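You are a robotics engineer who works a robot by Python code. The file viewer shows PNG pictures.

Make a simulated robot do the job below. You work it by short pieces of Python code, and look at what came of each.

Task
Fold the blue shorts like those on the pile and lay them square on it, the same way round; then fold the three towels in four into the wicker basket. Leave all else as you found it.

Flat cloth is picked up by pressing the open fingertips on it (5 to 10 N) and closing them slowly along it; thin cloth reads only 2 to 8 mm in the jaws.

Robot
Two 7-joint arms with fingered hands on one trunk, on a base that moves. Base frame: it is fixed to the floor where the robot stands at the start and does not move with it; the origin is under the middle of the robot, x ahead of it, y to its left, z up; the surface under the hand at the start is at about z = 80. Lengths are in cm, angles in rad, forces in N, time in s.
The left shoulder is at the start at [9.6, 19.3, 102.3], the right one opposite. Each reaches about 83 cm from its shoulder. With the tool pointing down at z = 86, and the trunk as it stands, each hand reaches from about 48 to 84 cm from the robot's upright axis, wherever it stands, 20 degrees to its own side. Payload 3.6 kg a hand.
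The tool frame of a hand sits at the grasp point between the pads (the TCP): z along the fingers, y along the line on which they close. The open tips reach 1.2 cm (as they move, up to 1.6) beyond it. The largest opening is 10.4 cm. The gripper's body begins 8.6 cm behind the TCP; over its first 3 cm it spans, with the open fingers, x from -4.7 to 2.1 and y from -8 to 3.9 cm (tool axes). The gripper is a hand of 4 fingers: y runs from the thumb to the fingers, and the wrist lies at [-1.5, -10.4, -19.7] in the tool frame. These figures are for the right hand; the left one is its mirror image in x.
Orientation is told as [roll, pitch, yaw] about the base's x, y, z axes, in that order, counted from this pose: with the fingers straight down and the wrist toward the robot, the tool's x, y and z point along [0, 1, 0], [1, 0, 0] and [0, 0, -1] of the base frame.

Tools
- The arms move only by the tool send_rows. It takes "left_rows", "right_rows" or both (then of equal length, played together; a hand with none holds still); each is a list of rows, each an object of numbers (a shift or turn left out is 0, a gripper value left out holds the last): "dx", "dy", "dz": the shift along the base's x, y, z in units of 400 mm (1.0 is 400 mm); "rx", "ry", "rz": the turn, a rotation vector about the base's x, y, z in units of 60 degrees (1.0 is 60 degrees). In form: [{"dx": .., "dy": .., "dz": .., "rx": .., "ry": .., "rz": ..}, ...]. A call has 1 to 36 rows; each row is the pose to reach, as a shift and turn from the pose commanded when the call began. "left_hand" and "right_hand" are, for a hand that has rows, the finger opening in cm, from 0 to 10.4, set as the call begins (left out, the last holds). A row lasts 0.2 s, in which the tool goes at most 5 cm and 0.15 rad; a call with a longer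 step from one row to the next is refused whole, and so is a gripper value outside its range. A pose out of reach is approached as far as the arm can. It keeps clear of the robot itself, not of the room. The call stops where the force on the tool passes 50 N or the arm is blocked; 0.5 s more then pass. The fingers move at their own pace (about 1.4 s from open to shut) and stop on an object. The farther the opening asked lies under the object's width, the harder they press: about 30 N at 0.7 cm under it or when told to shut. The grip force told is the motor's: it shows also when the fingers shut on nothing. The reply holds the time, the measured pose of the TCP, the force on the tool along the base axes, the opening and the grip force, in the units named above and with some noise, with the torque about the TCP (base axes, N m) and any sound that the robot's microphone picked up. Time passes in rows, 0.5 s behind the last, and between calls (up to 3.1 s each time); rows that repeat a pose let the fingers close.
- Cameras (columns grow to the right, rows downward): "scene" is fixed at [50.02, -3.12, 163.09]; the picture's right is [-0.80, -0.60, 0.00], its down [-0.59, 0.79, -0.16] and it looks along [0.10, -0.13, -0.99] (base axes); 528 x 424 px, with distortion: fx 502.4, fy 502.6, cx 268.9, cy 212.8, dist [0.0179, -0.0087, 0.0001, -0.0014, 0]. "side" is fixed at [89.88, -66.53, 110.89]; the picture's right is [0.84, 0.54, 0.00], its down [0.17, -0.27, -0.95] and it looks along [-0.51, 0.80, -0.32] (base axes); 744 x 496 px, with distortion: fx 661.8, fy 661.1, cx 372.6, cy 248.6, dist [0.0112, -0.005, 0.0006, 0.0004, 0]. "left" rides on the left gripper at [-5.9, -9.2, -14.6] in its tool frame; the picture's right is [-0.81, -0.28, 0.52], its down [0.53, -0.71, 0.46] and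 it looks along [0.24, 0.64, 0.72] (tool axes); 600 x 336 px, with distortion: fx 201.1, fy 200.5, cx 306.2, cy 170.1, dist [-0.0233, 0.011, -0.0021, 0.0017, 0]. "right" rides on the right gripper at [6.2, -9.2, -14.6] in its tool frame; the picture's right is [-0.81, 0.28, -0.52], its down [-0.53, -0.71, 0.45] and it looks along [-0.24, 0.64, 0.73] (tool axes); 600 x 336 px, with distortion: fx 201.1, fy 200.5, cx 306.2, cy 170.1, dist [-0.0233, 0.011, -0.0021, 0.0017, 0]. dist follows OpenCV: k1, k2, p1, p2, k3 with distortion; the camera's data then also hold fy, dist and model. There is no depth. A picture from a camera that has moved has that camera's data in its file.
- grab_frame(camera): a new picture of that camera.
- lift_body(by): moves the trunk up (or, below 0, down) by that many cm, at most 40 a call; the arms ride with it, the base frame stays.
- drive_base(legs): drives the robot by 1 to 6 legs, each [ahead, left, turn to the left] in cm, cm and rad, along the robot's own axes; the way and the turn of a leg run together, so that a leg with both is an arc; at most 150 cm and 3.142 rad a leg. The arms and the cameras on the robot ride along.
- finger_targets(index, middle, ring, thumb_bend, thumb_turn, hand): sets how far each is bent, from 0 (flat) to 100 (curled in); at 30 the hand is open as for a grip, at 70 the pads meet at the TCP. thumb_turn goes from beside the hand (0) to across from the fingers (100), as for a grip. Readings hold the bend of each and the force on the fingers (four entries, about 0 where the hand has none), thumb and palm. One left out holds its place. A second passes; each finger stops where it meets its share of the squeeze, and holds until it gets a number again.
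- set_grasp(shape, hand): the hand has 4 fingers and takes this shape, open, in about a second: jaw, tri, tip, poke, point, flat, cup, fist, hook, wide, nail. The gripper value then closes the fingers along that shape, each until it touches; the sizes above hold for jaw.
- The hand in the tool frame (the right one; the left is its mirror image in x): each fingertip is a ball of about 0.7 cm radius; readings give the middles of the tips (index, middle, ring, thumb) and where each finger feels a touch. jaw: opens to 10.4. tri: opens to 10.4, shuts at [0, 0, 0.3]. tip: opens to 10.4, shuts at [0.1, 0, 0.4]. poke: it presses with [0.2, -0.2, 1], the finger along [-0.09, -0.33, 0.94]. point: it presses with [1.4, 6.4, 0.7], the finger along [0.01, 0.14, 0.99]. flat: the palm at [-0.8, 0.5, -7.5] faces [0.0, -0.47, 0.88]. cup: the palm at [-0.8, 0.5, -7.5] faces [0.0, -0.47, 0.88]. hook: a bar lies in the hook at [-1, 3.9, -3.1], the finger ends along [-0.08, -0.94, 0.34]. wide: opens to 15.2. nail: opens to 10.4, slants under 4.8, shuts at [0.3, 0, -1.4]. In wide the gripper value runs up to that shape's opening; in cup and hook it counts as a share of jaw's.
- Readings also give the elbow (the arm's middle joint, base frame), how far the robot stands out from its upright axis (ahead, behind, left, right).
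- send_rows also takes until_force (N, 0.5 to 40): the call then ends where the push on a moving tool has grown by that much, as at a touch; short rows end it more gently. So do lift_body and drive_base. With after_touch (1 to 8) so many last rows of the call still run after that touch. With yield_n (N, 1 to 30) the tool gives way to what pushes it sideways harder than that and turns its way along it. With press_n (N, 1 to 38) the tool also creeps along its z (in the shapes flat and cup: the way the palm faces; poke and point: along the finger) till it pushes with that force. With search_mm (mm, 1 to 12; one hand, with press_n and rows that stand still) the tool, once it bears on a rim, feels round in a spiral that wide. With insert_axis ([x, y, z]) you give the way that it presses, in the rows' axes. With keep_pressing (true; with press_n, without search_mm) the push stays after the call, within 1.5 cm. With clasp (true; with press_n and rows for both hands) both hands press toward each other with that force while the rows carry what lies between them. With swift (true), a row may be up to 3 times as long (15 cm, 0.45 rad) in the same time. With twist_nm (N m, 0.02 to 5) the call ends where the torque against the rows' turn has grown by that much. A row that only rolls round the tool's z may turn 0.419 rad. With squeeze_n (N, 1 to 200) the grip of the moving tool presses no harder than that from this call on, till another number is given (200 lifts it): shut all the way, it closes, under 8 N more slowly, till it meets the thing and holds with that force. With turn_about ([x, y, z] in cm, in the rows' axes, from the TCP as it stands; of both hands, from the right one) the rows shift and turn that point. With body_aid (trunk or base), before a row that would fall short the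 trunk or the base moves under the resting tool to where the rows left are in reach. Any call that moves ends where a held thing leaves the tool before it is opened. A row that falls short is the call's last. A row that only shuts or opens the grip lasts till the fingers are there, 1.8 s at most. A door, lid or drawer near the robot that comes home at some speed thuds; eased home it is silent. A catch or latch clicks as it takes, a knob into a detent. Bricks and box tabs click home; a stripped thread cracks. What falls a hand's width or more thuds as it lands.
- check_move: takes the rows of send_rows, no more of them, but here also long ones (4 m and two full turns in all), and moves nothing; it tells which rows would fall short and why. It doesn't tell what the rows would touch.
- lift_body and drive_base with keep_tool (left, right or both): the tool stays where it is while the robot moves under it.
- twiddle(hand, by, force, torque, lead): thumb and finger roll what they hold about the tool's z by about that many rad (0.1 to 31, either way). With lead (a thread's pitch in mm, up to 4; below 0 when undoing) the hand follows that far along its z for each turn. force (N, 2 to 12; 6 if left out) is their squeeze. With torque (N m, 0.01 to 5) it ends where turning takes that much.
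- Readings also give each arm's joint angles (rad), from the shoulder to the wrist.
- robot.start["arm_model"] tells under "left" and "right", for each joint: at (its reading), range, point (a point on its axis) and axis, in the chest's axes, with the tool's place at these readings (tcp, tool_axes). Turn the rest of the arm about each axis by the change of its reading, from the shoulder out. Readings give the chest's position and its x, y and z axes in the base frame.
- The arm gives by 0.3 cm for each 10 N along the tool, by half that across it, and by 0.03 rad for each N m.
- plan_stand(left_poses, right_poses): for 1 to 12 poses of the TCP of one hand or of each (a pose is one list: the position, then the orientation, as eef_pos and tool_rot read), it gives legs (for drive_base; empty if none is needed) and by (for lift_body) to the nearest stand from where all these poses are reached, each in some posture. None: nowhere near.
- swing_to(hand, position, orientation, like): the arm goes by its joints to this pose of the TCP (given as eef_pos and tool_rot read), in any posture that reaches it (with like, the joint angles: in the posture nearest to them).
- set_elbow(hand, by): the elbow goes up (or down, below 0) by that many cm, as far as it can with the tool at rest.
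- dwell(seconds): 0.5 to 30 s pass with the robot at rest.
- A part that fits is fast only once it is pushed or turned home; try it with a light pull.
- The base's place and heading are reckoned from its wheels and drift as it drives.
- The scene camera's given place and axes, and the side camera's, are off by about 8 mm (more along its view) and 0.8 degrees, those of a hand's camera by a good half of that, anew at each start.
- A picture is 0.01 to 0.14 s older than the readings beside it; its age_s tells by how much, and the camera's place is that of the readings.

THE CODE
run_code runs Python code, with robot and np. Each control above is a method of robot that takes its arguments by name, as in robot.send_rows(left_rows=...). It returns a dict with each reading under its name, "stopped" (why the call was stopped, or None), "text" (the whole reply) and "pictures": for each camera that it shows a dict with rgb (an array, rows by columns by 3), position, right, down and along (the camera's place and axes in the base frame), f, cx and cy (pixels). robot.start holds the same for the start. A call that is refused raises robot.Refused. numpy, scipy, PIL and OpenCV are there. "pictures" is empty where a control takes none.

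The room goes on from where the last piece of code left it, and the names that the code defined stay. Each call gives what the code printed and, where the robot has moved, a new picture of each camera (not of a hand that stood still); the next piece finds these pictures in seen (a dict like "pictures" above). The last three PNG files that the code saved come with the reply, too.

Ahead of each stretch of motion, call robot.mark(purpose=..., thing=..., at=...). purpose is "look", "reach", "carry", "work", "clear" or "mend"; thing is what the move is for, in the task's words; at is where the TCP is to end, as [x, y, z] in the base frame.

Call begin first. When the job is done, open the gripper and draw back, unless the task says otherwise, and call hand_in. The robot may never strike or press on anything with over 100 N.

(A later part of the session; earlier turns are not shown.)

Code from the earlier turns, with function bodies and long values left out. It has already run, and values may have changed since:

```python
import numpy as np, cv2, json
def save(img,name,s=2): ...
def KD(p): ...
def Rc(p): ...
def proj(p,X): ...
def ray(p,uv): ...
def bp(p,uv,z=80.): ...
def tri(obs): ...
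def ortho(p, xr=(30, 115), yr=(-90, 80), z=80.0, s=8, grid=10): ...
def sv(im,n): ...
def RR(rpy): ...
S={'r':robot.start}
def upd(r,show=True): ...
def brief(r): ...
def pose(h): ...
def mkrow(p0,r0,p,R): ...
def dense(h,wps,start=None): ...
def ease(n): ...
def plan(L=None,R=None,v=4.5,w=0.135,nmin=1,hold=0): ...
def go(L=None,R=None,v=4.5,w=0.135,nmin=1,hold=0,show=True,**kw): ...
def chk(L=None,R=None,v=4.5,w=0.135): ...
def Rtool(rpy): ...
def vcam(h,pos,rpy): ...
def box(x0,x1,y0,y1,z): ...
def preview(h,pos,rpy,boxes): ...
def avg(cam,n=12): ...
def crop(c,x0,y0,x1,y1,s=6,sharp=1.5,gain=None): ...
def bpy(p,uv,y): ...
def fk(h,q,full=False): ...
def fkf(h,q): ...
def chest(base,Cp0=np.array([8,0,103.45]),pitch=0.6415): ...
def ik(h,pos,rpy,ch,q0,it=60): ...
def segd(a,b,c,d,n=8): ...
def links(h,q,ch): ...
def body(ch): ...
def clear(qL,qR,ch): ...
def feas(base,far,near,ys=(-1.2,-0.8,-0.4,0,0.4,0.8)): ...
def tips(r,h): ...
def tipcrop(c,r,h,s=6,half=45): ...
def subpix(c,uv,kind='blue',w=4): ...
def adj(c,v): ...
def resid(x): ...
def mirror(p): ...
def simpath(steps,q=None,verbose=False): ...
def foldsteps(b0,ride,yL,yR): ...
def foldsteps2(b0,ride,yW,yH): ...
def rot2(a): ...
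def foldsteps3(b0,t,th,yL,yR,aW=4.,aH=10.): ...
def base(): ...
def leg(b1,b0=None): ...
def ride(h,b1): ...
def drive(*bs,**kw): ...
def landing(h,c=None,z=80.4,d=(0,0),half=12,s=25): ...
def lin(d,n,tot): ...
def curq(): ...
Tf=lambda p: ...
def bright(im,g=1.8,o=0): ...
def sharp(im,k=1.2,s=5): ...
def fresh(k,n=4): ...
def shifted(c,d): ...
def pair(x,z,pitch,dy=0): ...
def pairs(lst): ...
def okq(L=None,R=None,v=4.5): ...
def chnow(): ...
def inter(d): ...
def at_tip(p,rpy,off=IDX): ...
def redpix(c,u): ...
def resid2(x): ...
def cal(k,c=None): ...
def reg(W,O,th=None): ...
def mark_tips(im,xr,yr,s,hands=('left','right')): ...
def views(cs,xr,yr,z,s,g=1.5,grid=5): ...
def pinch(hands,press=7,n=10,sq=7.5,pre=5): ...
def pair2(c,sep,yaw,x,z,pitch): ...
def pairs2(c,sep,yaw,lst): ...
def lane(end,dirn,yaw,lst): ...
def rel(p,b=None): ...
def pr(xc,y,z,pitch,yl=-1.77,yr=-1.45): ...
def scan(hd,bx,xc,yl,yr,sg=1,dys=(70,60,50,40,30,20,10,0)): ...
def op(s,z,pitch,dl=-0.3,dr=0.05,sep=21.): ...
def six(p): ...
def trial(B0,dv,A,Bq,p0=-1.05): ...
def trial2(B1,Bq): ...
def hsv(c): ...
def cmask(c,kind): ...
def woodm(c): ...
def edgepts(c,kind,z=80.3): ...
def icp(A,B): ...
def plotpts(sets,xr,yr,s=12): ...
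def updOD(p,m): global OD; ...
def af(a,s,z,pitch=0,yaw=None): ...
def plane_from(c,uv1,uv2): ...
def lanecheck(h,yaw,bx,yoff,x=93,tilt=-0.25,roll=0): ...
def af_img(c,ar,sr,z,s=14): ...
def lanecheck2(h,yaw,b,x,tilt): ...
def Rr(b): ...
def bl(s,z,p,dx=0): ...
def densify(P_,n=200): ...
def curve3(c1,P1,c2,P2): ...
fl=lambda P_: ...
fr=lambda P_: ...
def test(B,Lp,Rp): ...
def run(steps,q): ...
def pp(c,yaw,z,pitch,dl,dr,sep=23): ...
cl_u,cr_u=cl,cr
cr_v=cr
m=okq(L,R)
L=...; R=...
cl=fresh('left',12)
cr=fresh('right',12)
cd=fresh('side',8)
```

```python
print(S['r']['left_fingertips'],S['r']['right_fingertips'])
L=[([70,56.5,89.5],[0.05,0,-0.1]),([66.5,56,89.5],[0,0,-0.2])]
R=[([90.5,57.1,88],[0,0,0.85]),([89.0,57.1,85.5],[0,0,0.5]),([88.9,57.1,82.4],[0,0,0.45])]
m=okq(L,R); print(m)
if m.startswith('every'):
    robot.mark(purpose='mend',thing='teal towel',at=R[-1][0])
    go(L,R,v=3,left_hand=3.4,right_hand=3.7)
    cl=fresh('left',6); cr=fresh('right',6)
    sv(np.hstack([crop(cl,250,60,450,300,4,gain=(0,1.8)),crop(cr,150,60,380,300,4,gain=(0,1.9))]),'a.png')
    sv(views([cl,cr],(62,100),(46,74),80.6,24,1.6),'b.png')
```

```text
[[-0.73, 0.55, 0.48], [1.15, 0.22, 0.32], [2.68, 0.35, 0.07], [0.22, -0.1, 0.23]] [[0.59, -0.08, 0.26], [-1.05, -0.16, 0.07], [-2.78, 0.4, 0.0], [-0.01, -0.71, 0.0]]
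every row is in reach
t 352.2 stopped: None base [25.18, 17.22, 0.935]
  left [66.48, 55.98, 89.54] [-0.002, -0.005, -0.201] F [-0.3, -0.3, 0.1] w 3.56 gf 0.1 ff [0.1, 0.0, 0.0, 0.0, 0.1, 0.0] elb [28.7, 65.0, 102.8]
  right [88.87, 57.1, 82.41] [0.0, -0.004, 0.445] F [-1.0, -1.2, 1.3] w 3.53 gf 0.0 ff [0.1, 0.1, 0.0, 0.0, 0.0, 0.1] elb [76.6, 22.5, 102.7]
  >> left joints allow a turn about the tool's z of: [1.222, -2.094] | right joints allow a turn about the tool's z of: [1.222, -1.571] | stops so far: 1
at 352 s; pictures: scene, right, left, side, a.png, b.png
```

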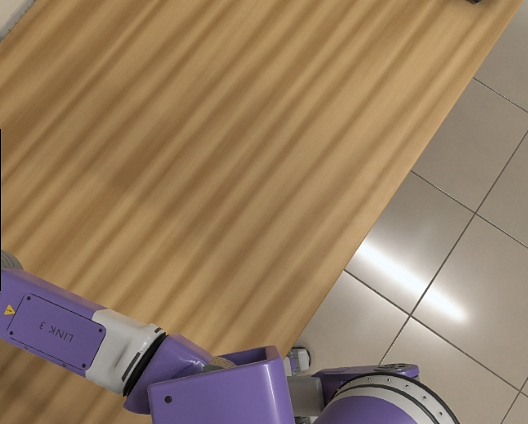

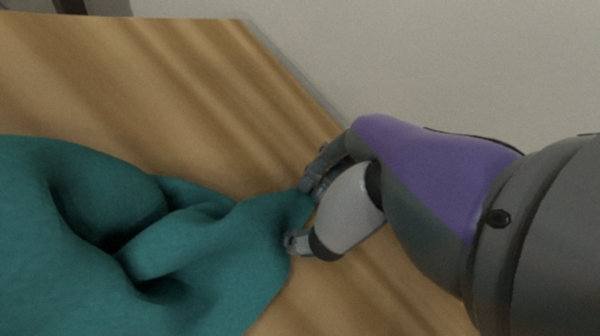

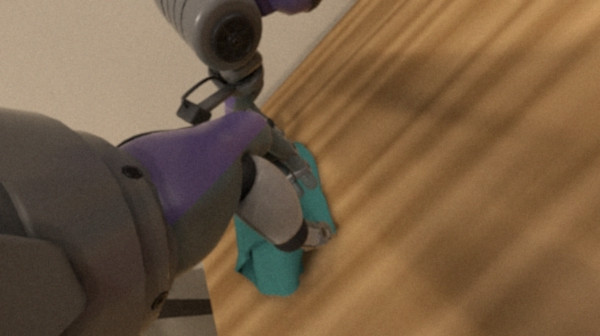

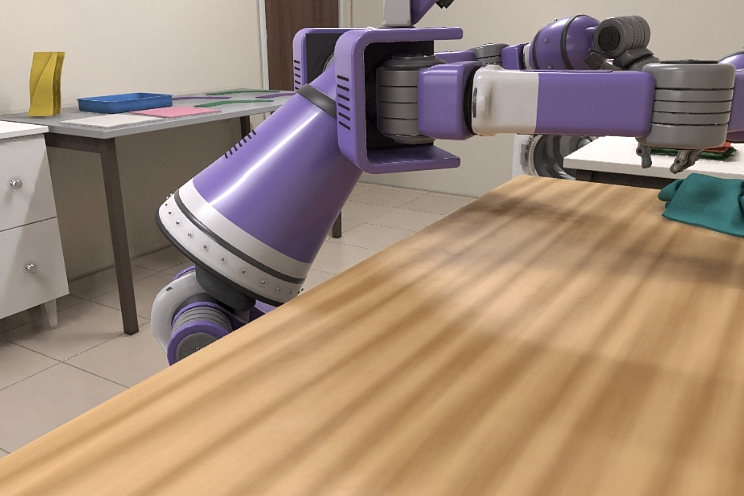

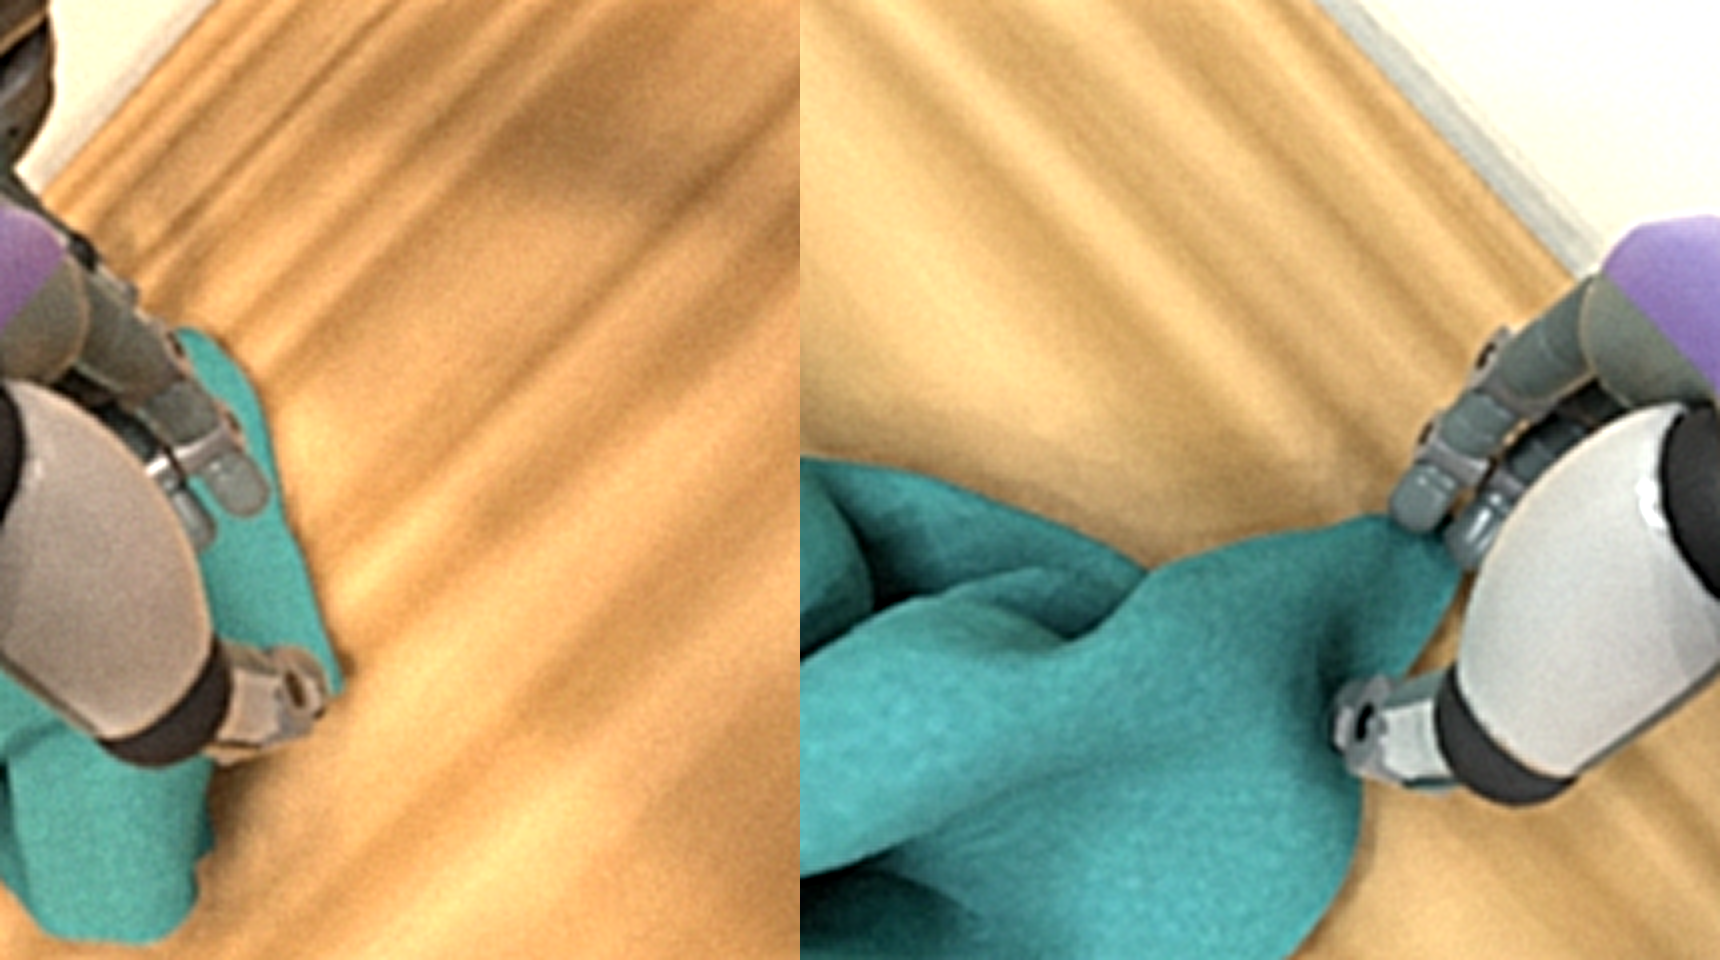

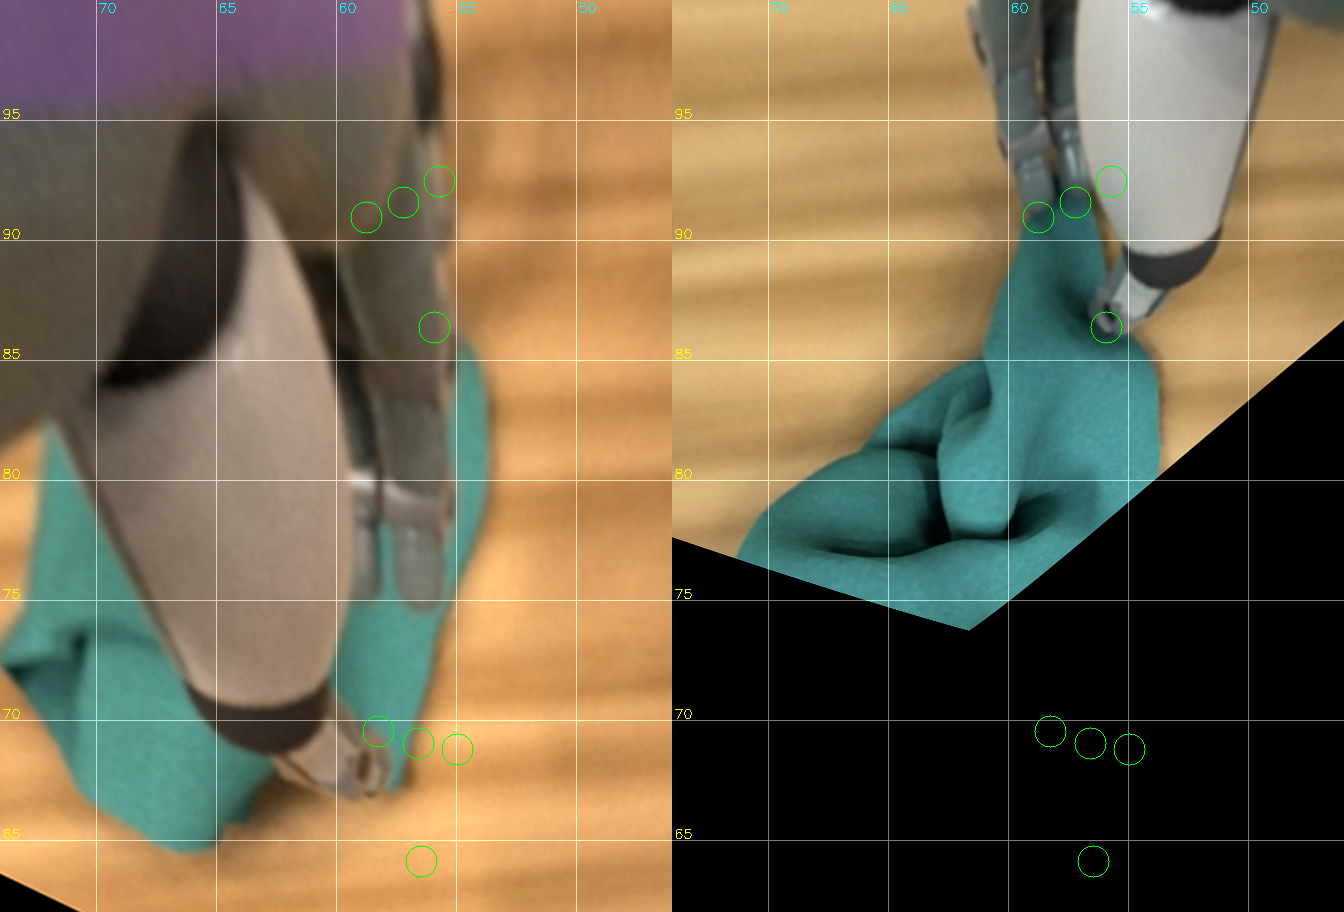

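```python
robot.mark(purpose='work',thing='teal towel',at=[88.5,57,86])
pinch(['right'],pre=5,n=8)
print(S['r']['right_fingertips'])
c2=fresh('right',4)
go(R=[([88.9,57.1,83.3],[0,0,0.45]),([88.7,57.0,85.3],[0,0,0.55])],v=1.5,squeeze_n=22,right_hand=0)
print(S['r']['right_fingertips'])
cl=fresh('left',6); cr=fresh('right',6)
sv(np.hstack([crop(c2,150,100,380,330,4,gain=(0,1.9)),crop(cr,150,100,380,330,4,gain=(0,1.9))]),'a.png')
sv(views([cl,cr],(62,100),(46,74),80.6,24,1.6),'b.png')
```

```text
pressed [('right', [88.84, 57.1, 81.8], [-1.2, -0.9, 2.6])]
t 356.4 stopped: None base [25.17, 17.22, 0.935]
  left [66.45, 55.97, 89.57] [0.0, -0.005, -0.201] F [-0.2, -0.6, 0.4] w 3.56 gf 0.1 ff [0.0, 0.1, 0.0, 0.1, 0.1, 0.1] elb [28.8, 65.0, 102.8]
  right [88.88, 57.11, 81.58] [0.0, -0.005, 0.447] F [-1.0, -2.0, 8.0] w 0.0 gf 7.5 ff [0.0, 0.1, 0.1, 0.0, 0.1, 0.1] elb [76.6, 22.5, 102.3]
  >> right joints allow a turn about the tool's z of: [1.222, -1.571] | stops so far: 1
[[0.62, 0.47, 0.43], [-1.1, 0.19, 0.52], [-2.81, -0.01, 0.0], [-0.17, -1.45, 0.41]]
t 357.4 stopped: None base [25.17, 17.22, 0.935]
  left [66.49, 55.99, 89.55] [0.0, -0.005, -0.201] F [-0.4, -0.7, 0.1] w 3.56 gf 0.0 ff [0.1, 0.0, 0.0, 0.1, 0.0, 0.0] elb [28.8, 65.0, 102.8]
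  right [88.67, 56.96, 84.94] [-0.004, 0.002, 0.553] F [-0.9, -1.4, 0.9] w 0.0 gf 22.1 ff [0.0, 0.1, 0.0, 0.1, 0.1, 0.1] elb [76.9, 21.6, 103.4]
  >> right joints allow a turn about the tool's z of: [1.222, -1.571] | stops so far: 1
[[0.5, 0.36, 0.47], [-0.66, 0.2, 0.49], [-2.81, -0.01, 0.0], [0.23, -1.25, 0.33]]
at 357 s; pictures: scene, right, side, a.png, b.png
```

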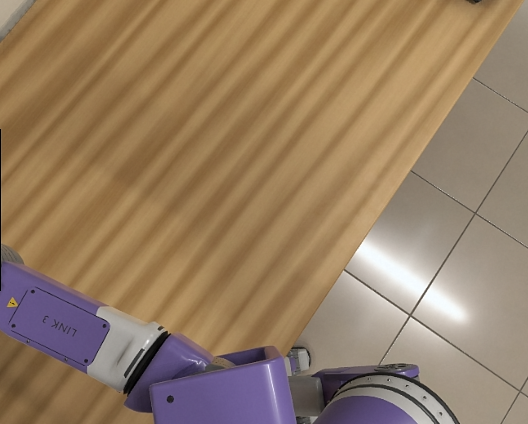

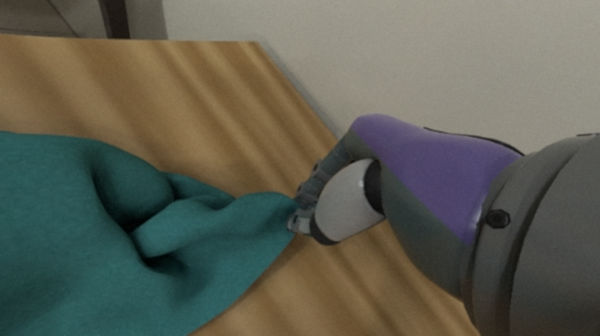

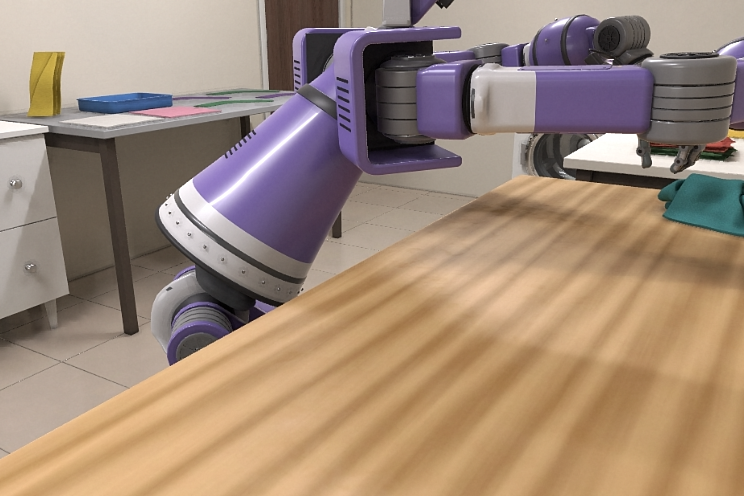

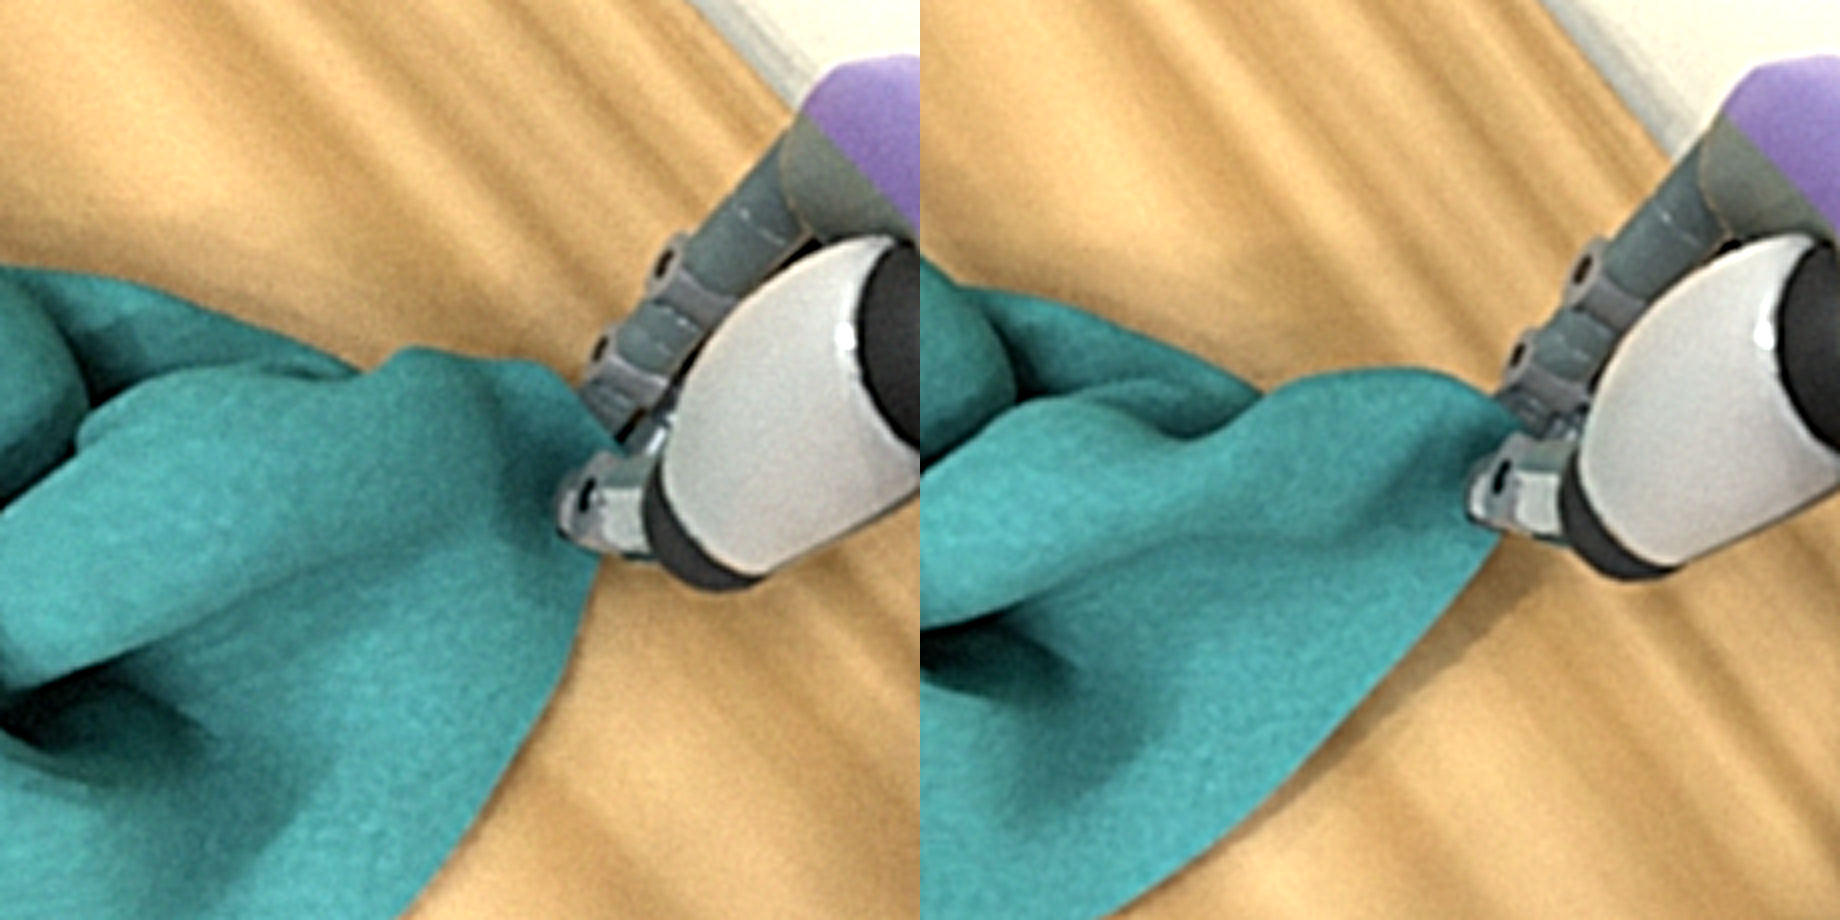

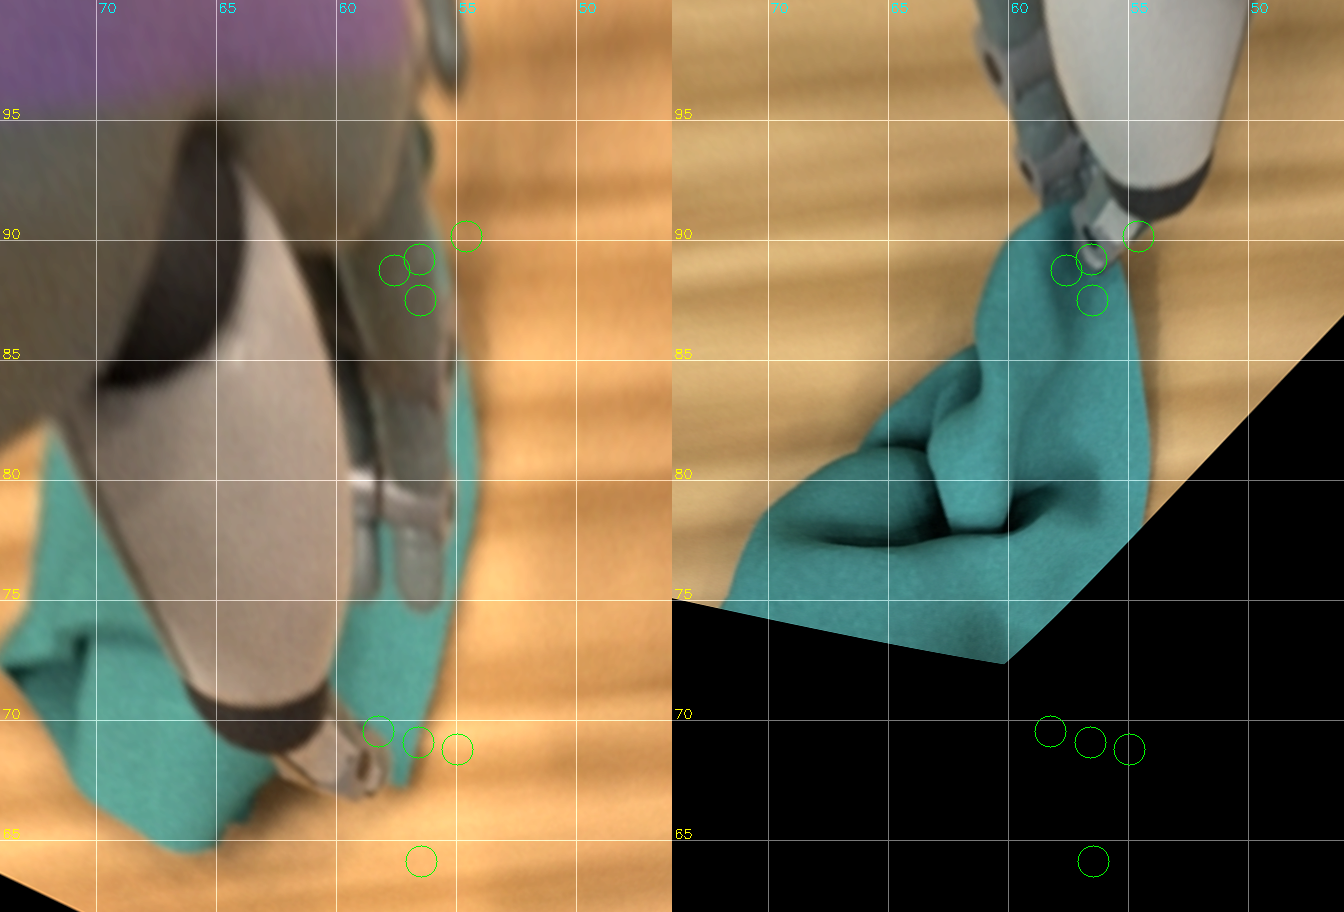

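```python
robot.mark(purpose='reach',thing='teal towel',at=[70.3,57.5,82.3])
go(R=[([86.6,56.2,85.0],[0,0,1.15])])
upd(robot.set_grasp(shape='tri',hand='left'))
print(S['r']['left_fingertips'],S['r']['left_bend'])
cl=fresh('left',8); cr=fresh('right',8)
sv(np.hstack([crop(cl,250,60,450,330,4,gain=(0,1.8)),crop(cr,0,0,380,270,4,gain=(0,1.9))]),'a.png')
sv(views([cl,cr],(60,98),(46,74),80.6,24,1.6),'b.png')
```

```text
t 359.2 stopped: None base [25.18, 17.22, 0.935]
  left [66.49, 56.0, 89.55] [0.0, -0.005, -0.201] F [-0.1, -0.5, 0.2] w 3.56 gf 0.0 ff [0.0, 0.1, 0.0, 0.0, 0.0, 0.1] elb [28.8, 65.0, 102.8]
  right [86.64, 56.24, 85.05] [0.0, 0.002, 1.147] F [-1.0, -1.1, 0.7] w 0.0 gf 22.3 ff [0.0, 0.0, 0.0, 0.0, 0.1, 0.1] elb [77.6, 17.9, 102.6]
  >> right joints allow a turn about the tool's z of: [2.094, -1.047] | stops so far: 1
t 360.1 stopped: None base [25.17, 17.22, 0.935]
  left [66.49, 55.99, 89.54] [0.0, -0.005, -0.201] F [-0.4, -0.5, 0.2] w 9.83 gf 0.1 ff [0.0, 0.0, 0.1, 0.1, 0.1, 0.1] elb [28.8, 65.0, 102.8]
  right [86.64, 56.24, 85.04] [0.002, 0.002, 1.145] F [-0.7, -0.6, 0.7] w 0.0 gf 22.1 ff [0.0, 0.0, 0.0, 0.0, 0.0, 0.0] elb [77.6, 17.9, 102.6]
  >> stops so far: 1
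[[-0.78, 5.62, 0.4], [0.94, 5.89, 0.38], [2.46, -0.76, -5.21], [0.01, -5.91, 0.18]] [31.0, 30.0, 93.0, 33.0, 97.0]
at 360 s; pictures: scene, right, left, side, b.png
```

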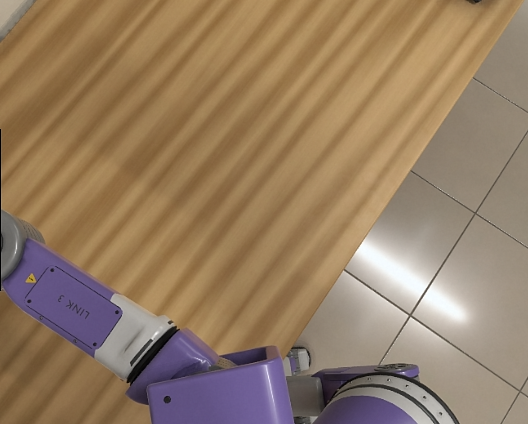

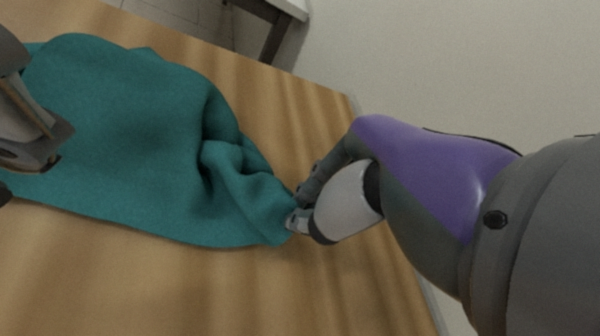

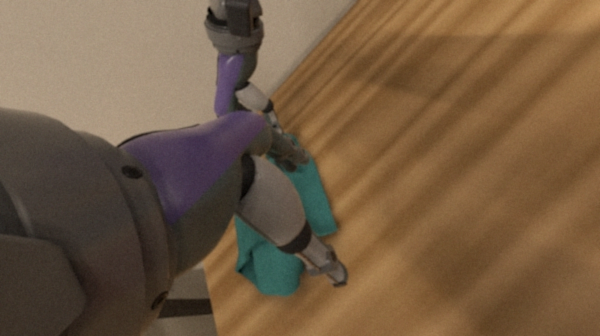

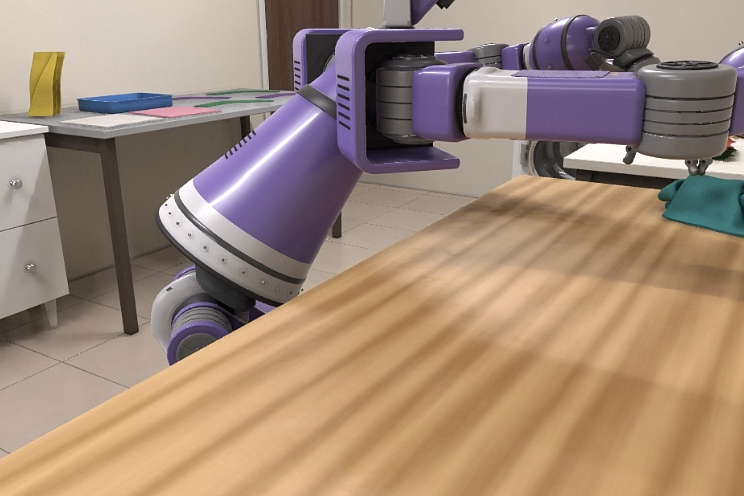

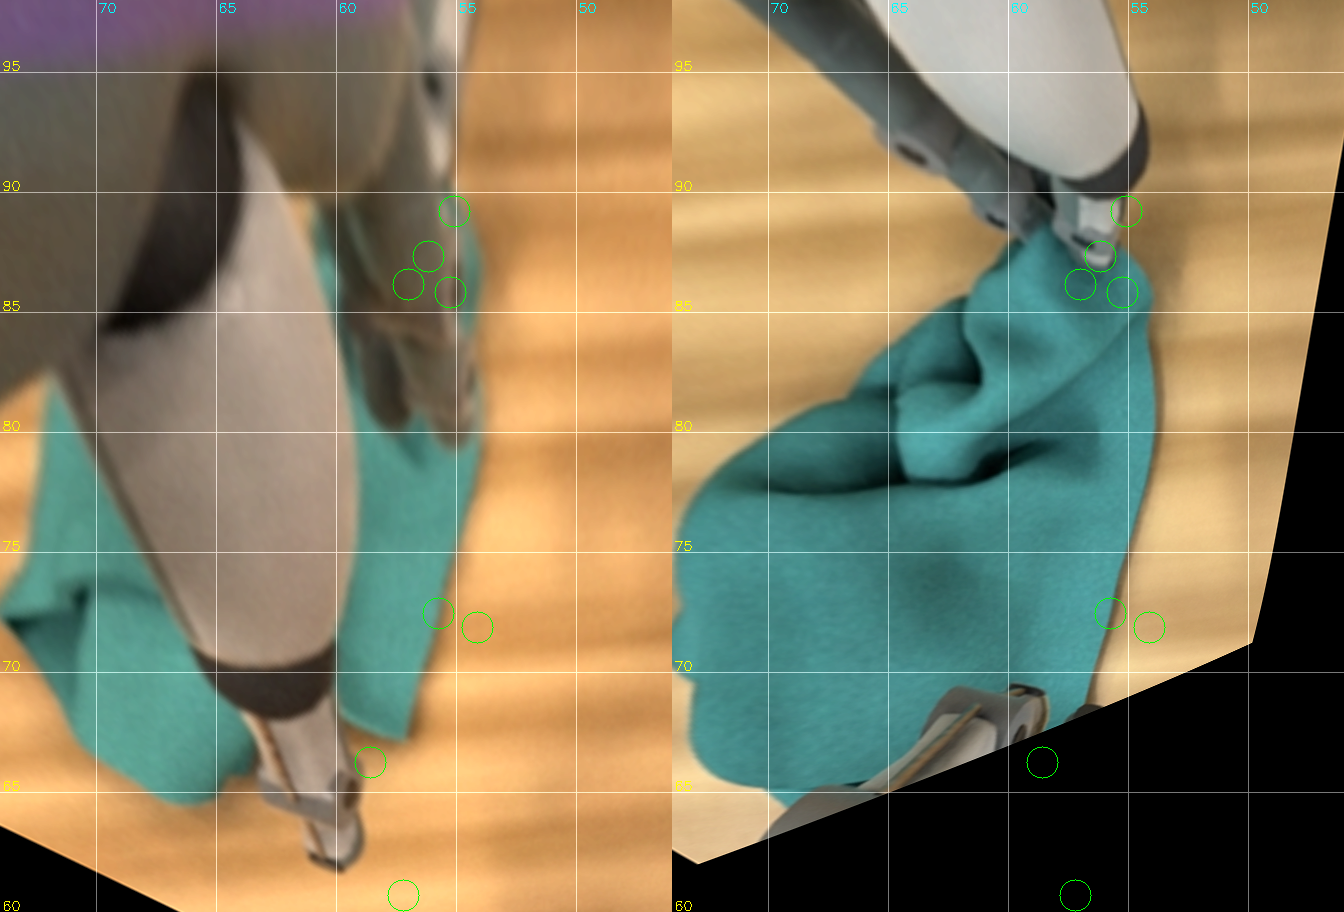

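```python
L=[([69.8,57.2,87],[0,0,-0.2]),([70.75,57.5,84.5],[0,0,-0.2]),([70.75,57.55,82.4],[0,0,-0.2])]
m=okq(L); print(m)
if m.startswith('every'):
    go(L,v=2,left_hand=3.5,nmin=6)
    c0_=fresh('left',4); print(tips(S['r'],'left').round(1))
    robot.mark(purpose='work',thing='teal towel',at=[70,57.5,85.5])
    pinch(['left'],pre=6,n=8)
    print(S['r']['left_fingertips'])
    c1=fresh('left',4)
    go([([70.6,57.5,83.3],[0,0,-0.2]),([69.8,57.5,85.5],[0,0,-0.1])],v=1.5,squeeze_n=22,left_hand=0)
    print(S['r']['left_fingertips'])
    cl=fresh('left',6); cr=fresh('right',6)
    sv(np.hstack([crop(c,230,110,410,320,3.5,gain=(0,1.8)) for c in(c0_,c1,cl)]),'a.png')
    sv(crop(cr,0,0,380,300,3.5,gain=(0,1.9)),'b.png')
```

```text
every row is in reach
t 362.0 stopped: None base [25.17, 17.22, 0.935]
  left [70.78, 57.56, 82.37] [0.003, 0.004, -0.202] F [-0.3, -0.6, 0.2] w 3.53 gf 0.1 ff [0.1, 0.0, 0.0, 0.0, 0.1, 0.0] elb [32.2, 63.0, 99.3]
  right [86.64, 56.24, 85.05] [0.002, 0.002, 1.145] F [-0.5, -0.5, 0.2] w 0.0 gf 22.1 ff [0.0, 0.0, 0.0, 0.0, 0.0, 0.0] elb [77.6, 17.9, 102.6]
  >> left joints allow a turn about the tool's z of: [0.873, -1.92] | stops so far: 1
[[73.1 56.2 81.9]
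 [73.3 57.9 82. ]
 [70.6 60.1 87.9]
 [68.4 58.1 82.1]]
pressed [('left', [70.8, 57.55, 81.39], [-0.5, -0.4, 5.6])]
t 365.6 stopped: None base [25.17, 17.22, 0.935]
  left [70.74, 57.57, 81.41] [-0.003, 0.003, -0.201] F [-0.7, -0.6, 6.2] w 0.14 gf 7.9 ff [0.1, 0.0, 0.0, 0.0, 0.1, 0.0] elb [32.1, 63.0, 98.7]
  right [86.61, 56.22, 85.08] [0.002, 0.002, 1.145] F [-0.6, -0.5, 0.2] w 0.0 gf 22.0 ff [0.0, 0.0, 0.1, 0.0, 0.0, 0.0] elb [77.6, 17.9, 102.6]
  >> left joints allow a turn about the tool's z of: [0.873, -1.92] | stops so far: 1
[[-0.91, 0.45, 0.33], [0.93, 0.61, 0.26], [2.49, -0.73, -6.0], [-0.03, -1.37, 0.36]]
t 367.1 stopped: None base [25.17, 17.22, 0.935]
  left [69.78, 57.53, 85.16] [0.003, 0.0, -0.099] F [0.2, -0.9, 0.0] w 0.0 gf 22.1 ff [0.1, 0.2, 0.1, 0.1, 0.1, 0.0] elb [31.1, 63.8, 100.7]
  right [86.63, 56.24, 85.04] [0.002, 0.002, 1.145] F [-1.1, -0.5, 0.5] w 0.0 gf 21.9 ff [0.0, 0.1, 0.1, 0.0, 0.1, 0.0] elb [77.6, 17.9, 102.6]
  >> left joints allow a turn about the tool's z of: [1.047, -1.92] | stops so far: 1
[[-0.27, 0.29, 0.46], [1.02, 0.29, 0.18], [2.47, -0.36, -6.54], [0.1, -0.98, 0.31]]
at 367 s; pictures: scene, left, side, a.png, b.png
```

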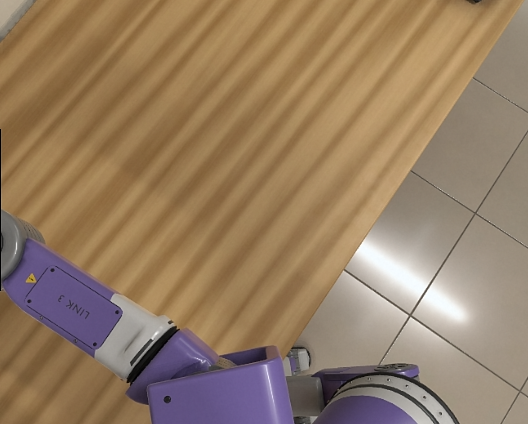

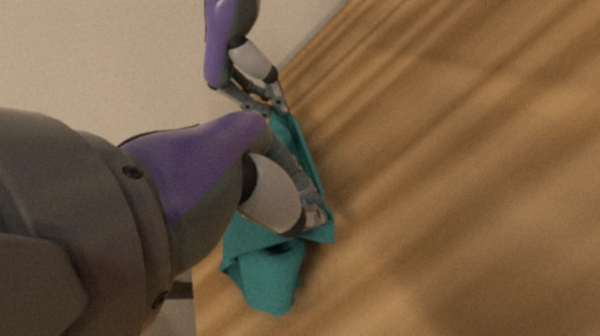

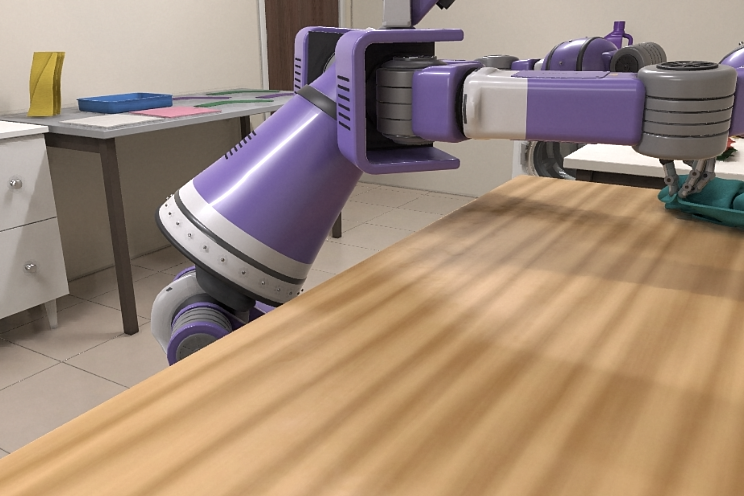

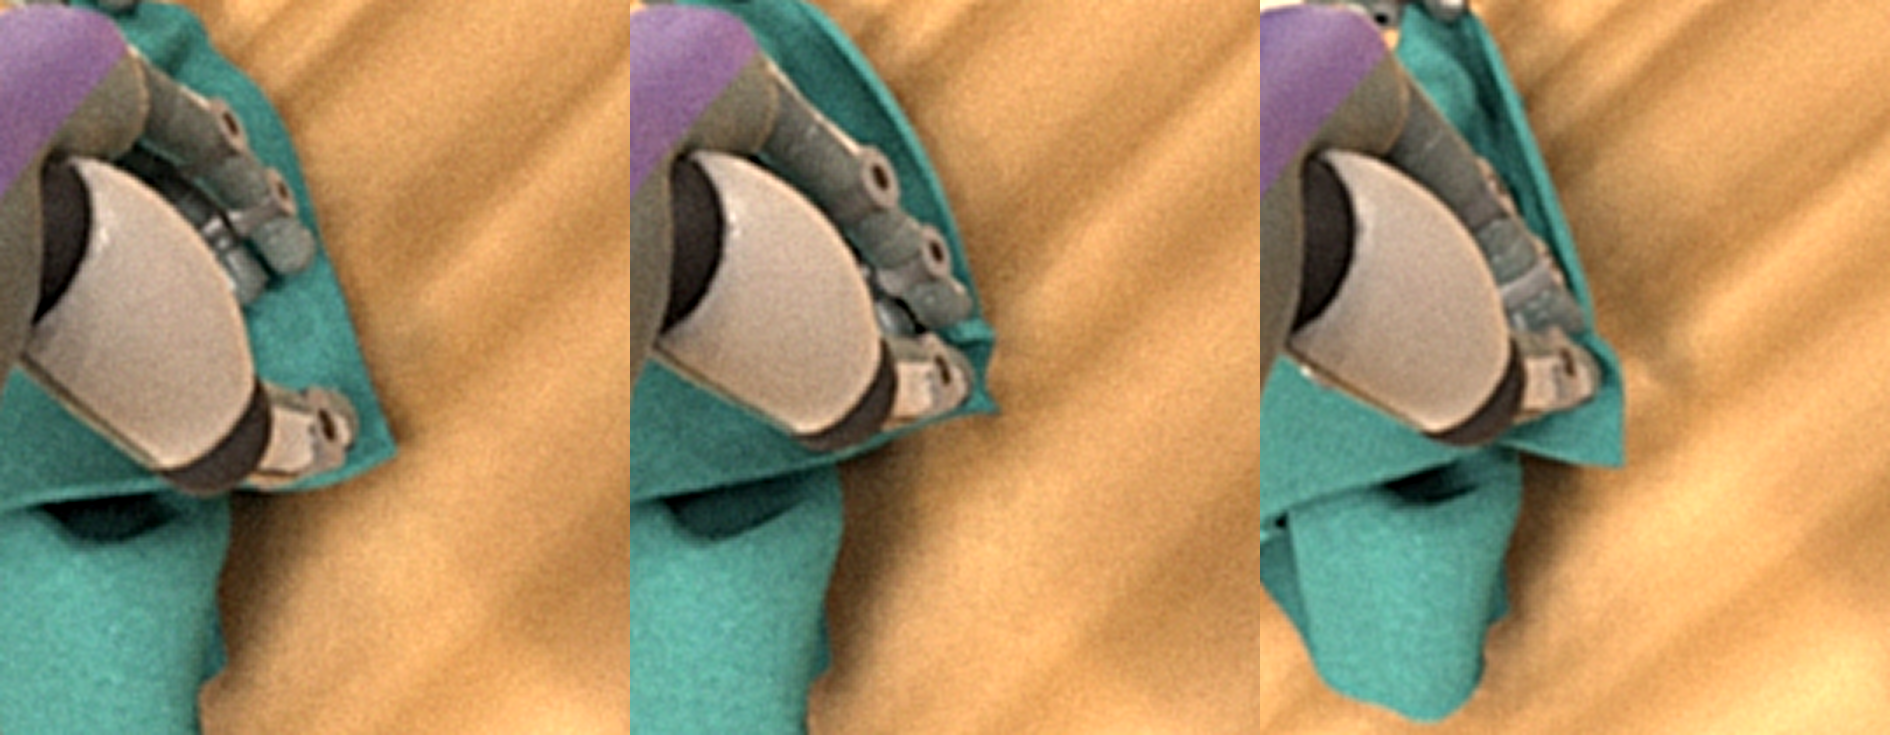

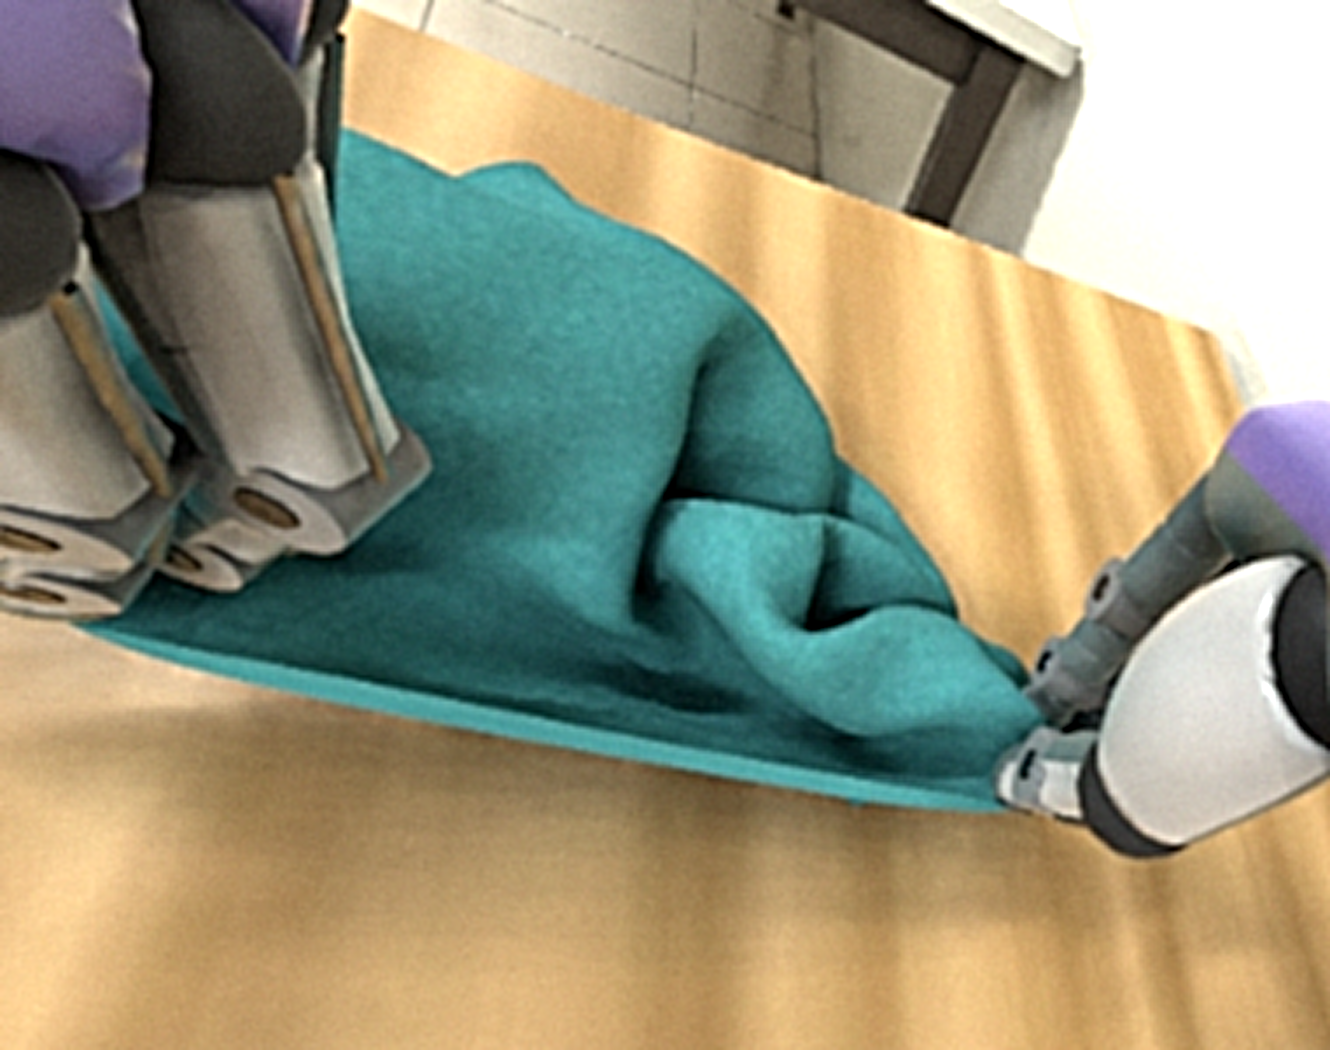

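```python
cl=fresh('left',16); cd=fresh('side',16)
sv(np.hstack([crop(cl,275,175,355,255,11,gain=(0,1.8)),crop(cd,645,155,725,235,11,gain=(0,1.5))]),'a.png')
r=robot.grab_frame(camera='left'); print({k:v for k,v in r.items() if k not in('pictures',)})
```

```text
{'stopped': None, 'text': 'taken', 'taken': ''}
at 367 s; pictures: a.png
```

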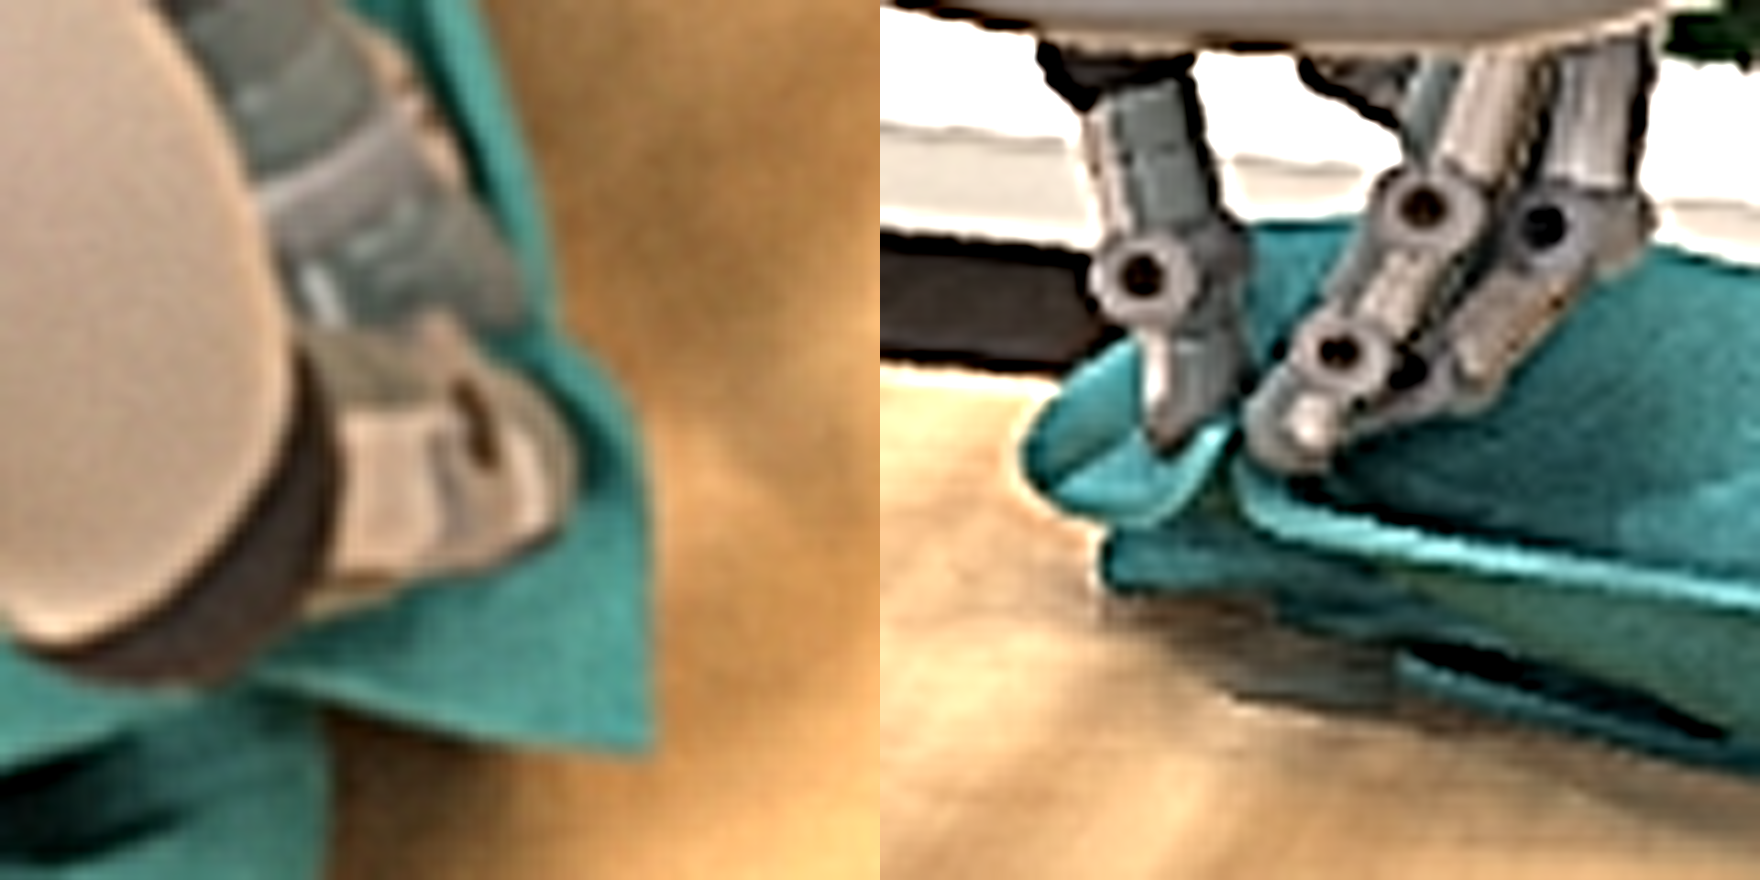

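```python
L=[([69.8,59,91],[0,0,0.0]),([68.5,60.5,101],[0,-0.1,0.1])]
R=[([86.3,57.3,91],[0,0,1.1]),([84.8,58,101],[0,-0.1,1.05])]
m=okq(L,R,v=2.5); print(m)
if m.startswith('every'):
    robot.mark(purpose='work',thing='teal towel',at=R[-1][0])
    go(L,R,v=2.5)
    print(S['r']['left_fingertips'],S['r']['right_fingertips'])
    cl=fresh('left',4); cr=fresh('right',4)
    sv(np.vstack([crop(cl,0,0,600,336,2,gain=(0,1.5)),crop(cr,0,0,600,336,2,gain=(0,1.6))]),'a.png')
```

```text
every row is in reach
t 369.5 stopped: None base [25.17, 17.22, 0.935]
  left [68.48, 60.41, 101.05] [-0.003, -0.096, 0.101] F [-0.1, -0.7, -0.1] w 0.0 gf 22.0 ff [0.0, 0.0, 0.0, 0.1, 0.0, 0.0] elb [29.5, 63.9, 108.6]
  right [84.83, 57.93, 100.97] [0.002, -0.098, 1.058] F [-0.7, -0.8, 0.2] w 0.0 gf 21.6 ff [0.1, 0.0, 0.0, 0.0, 0.0, 0.0] elb [76.6, 19.8, 108.9]
  >> left joints allow a turn about the tool's z of: [1.047, -1.745] | right joints allow a turn about the tool's z of: [1.745, -1.047] | stops so far: 1
[[-0.28, 0.37, 0.39], [1.1, 0.22, 0.19], [2.47, -0.36, -6.54], [0.03, -1.03, 0.28]] [[0.75, 0.39, 0.46], [-0.66, 0.2, 0.49], [-2.81, -0.01, 0.0], [0.35, -1.25, 0.42]]
at 370 s; pictures: scene, right, left, side, a.png
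```

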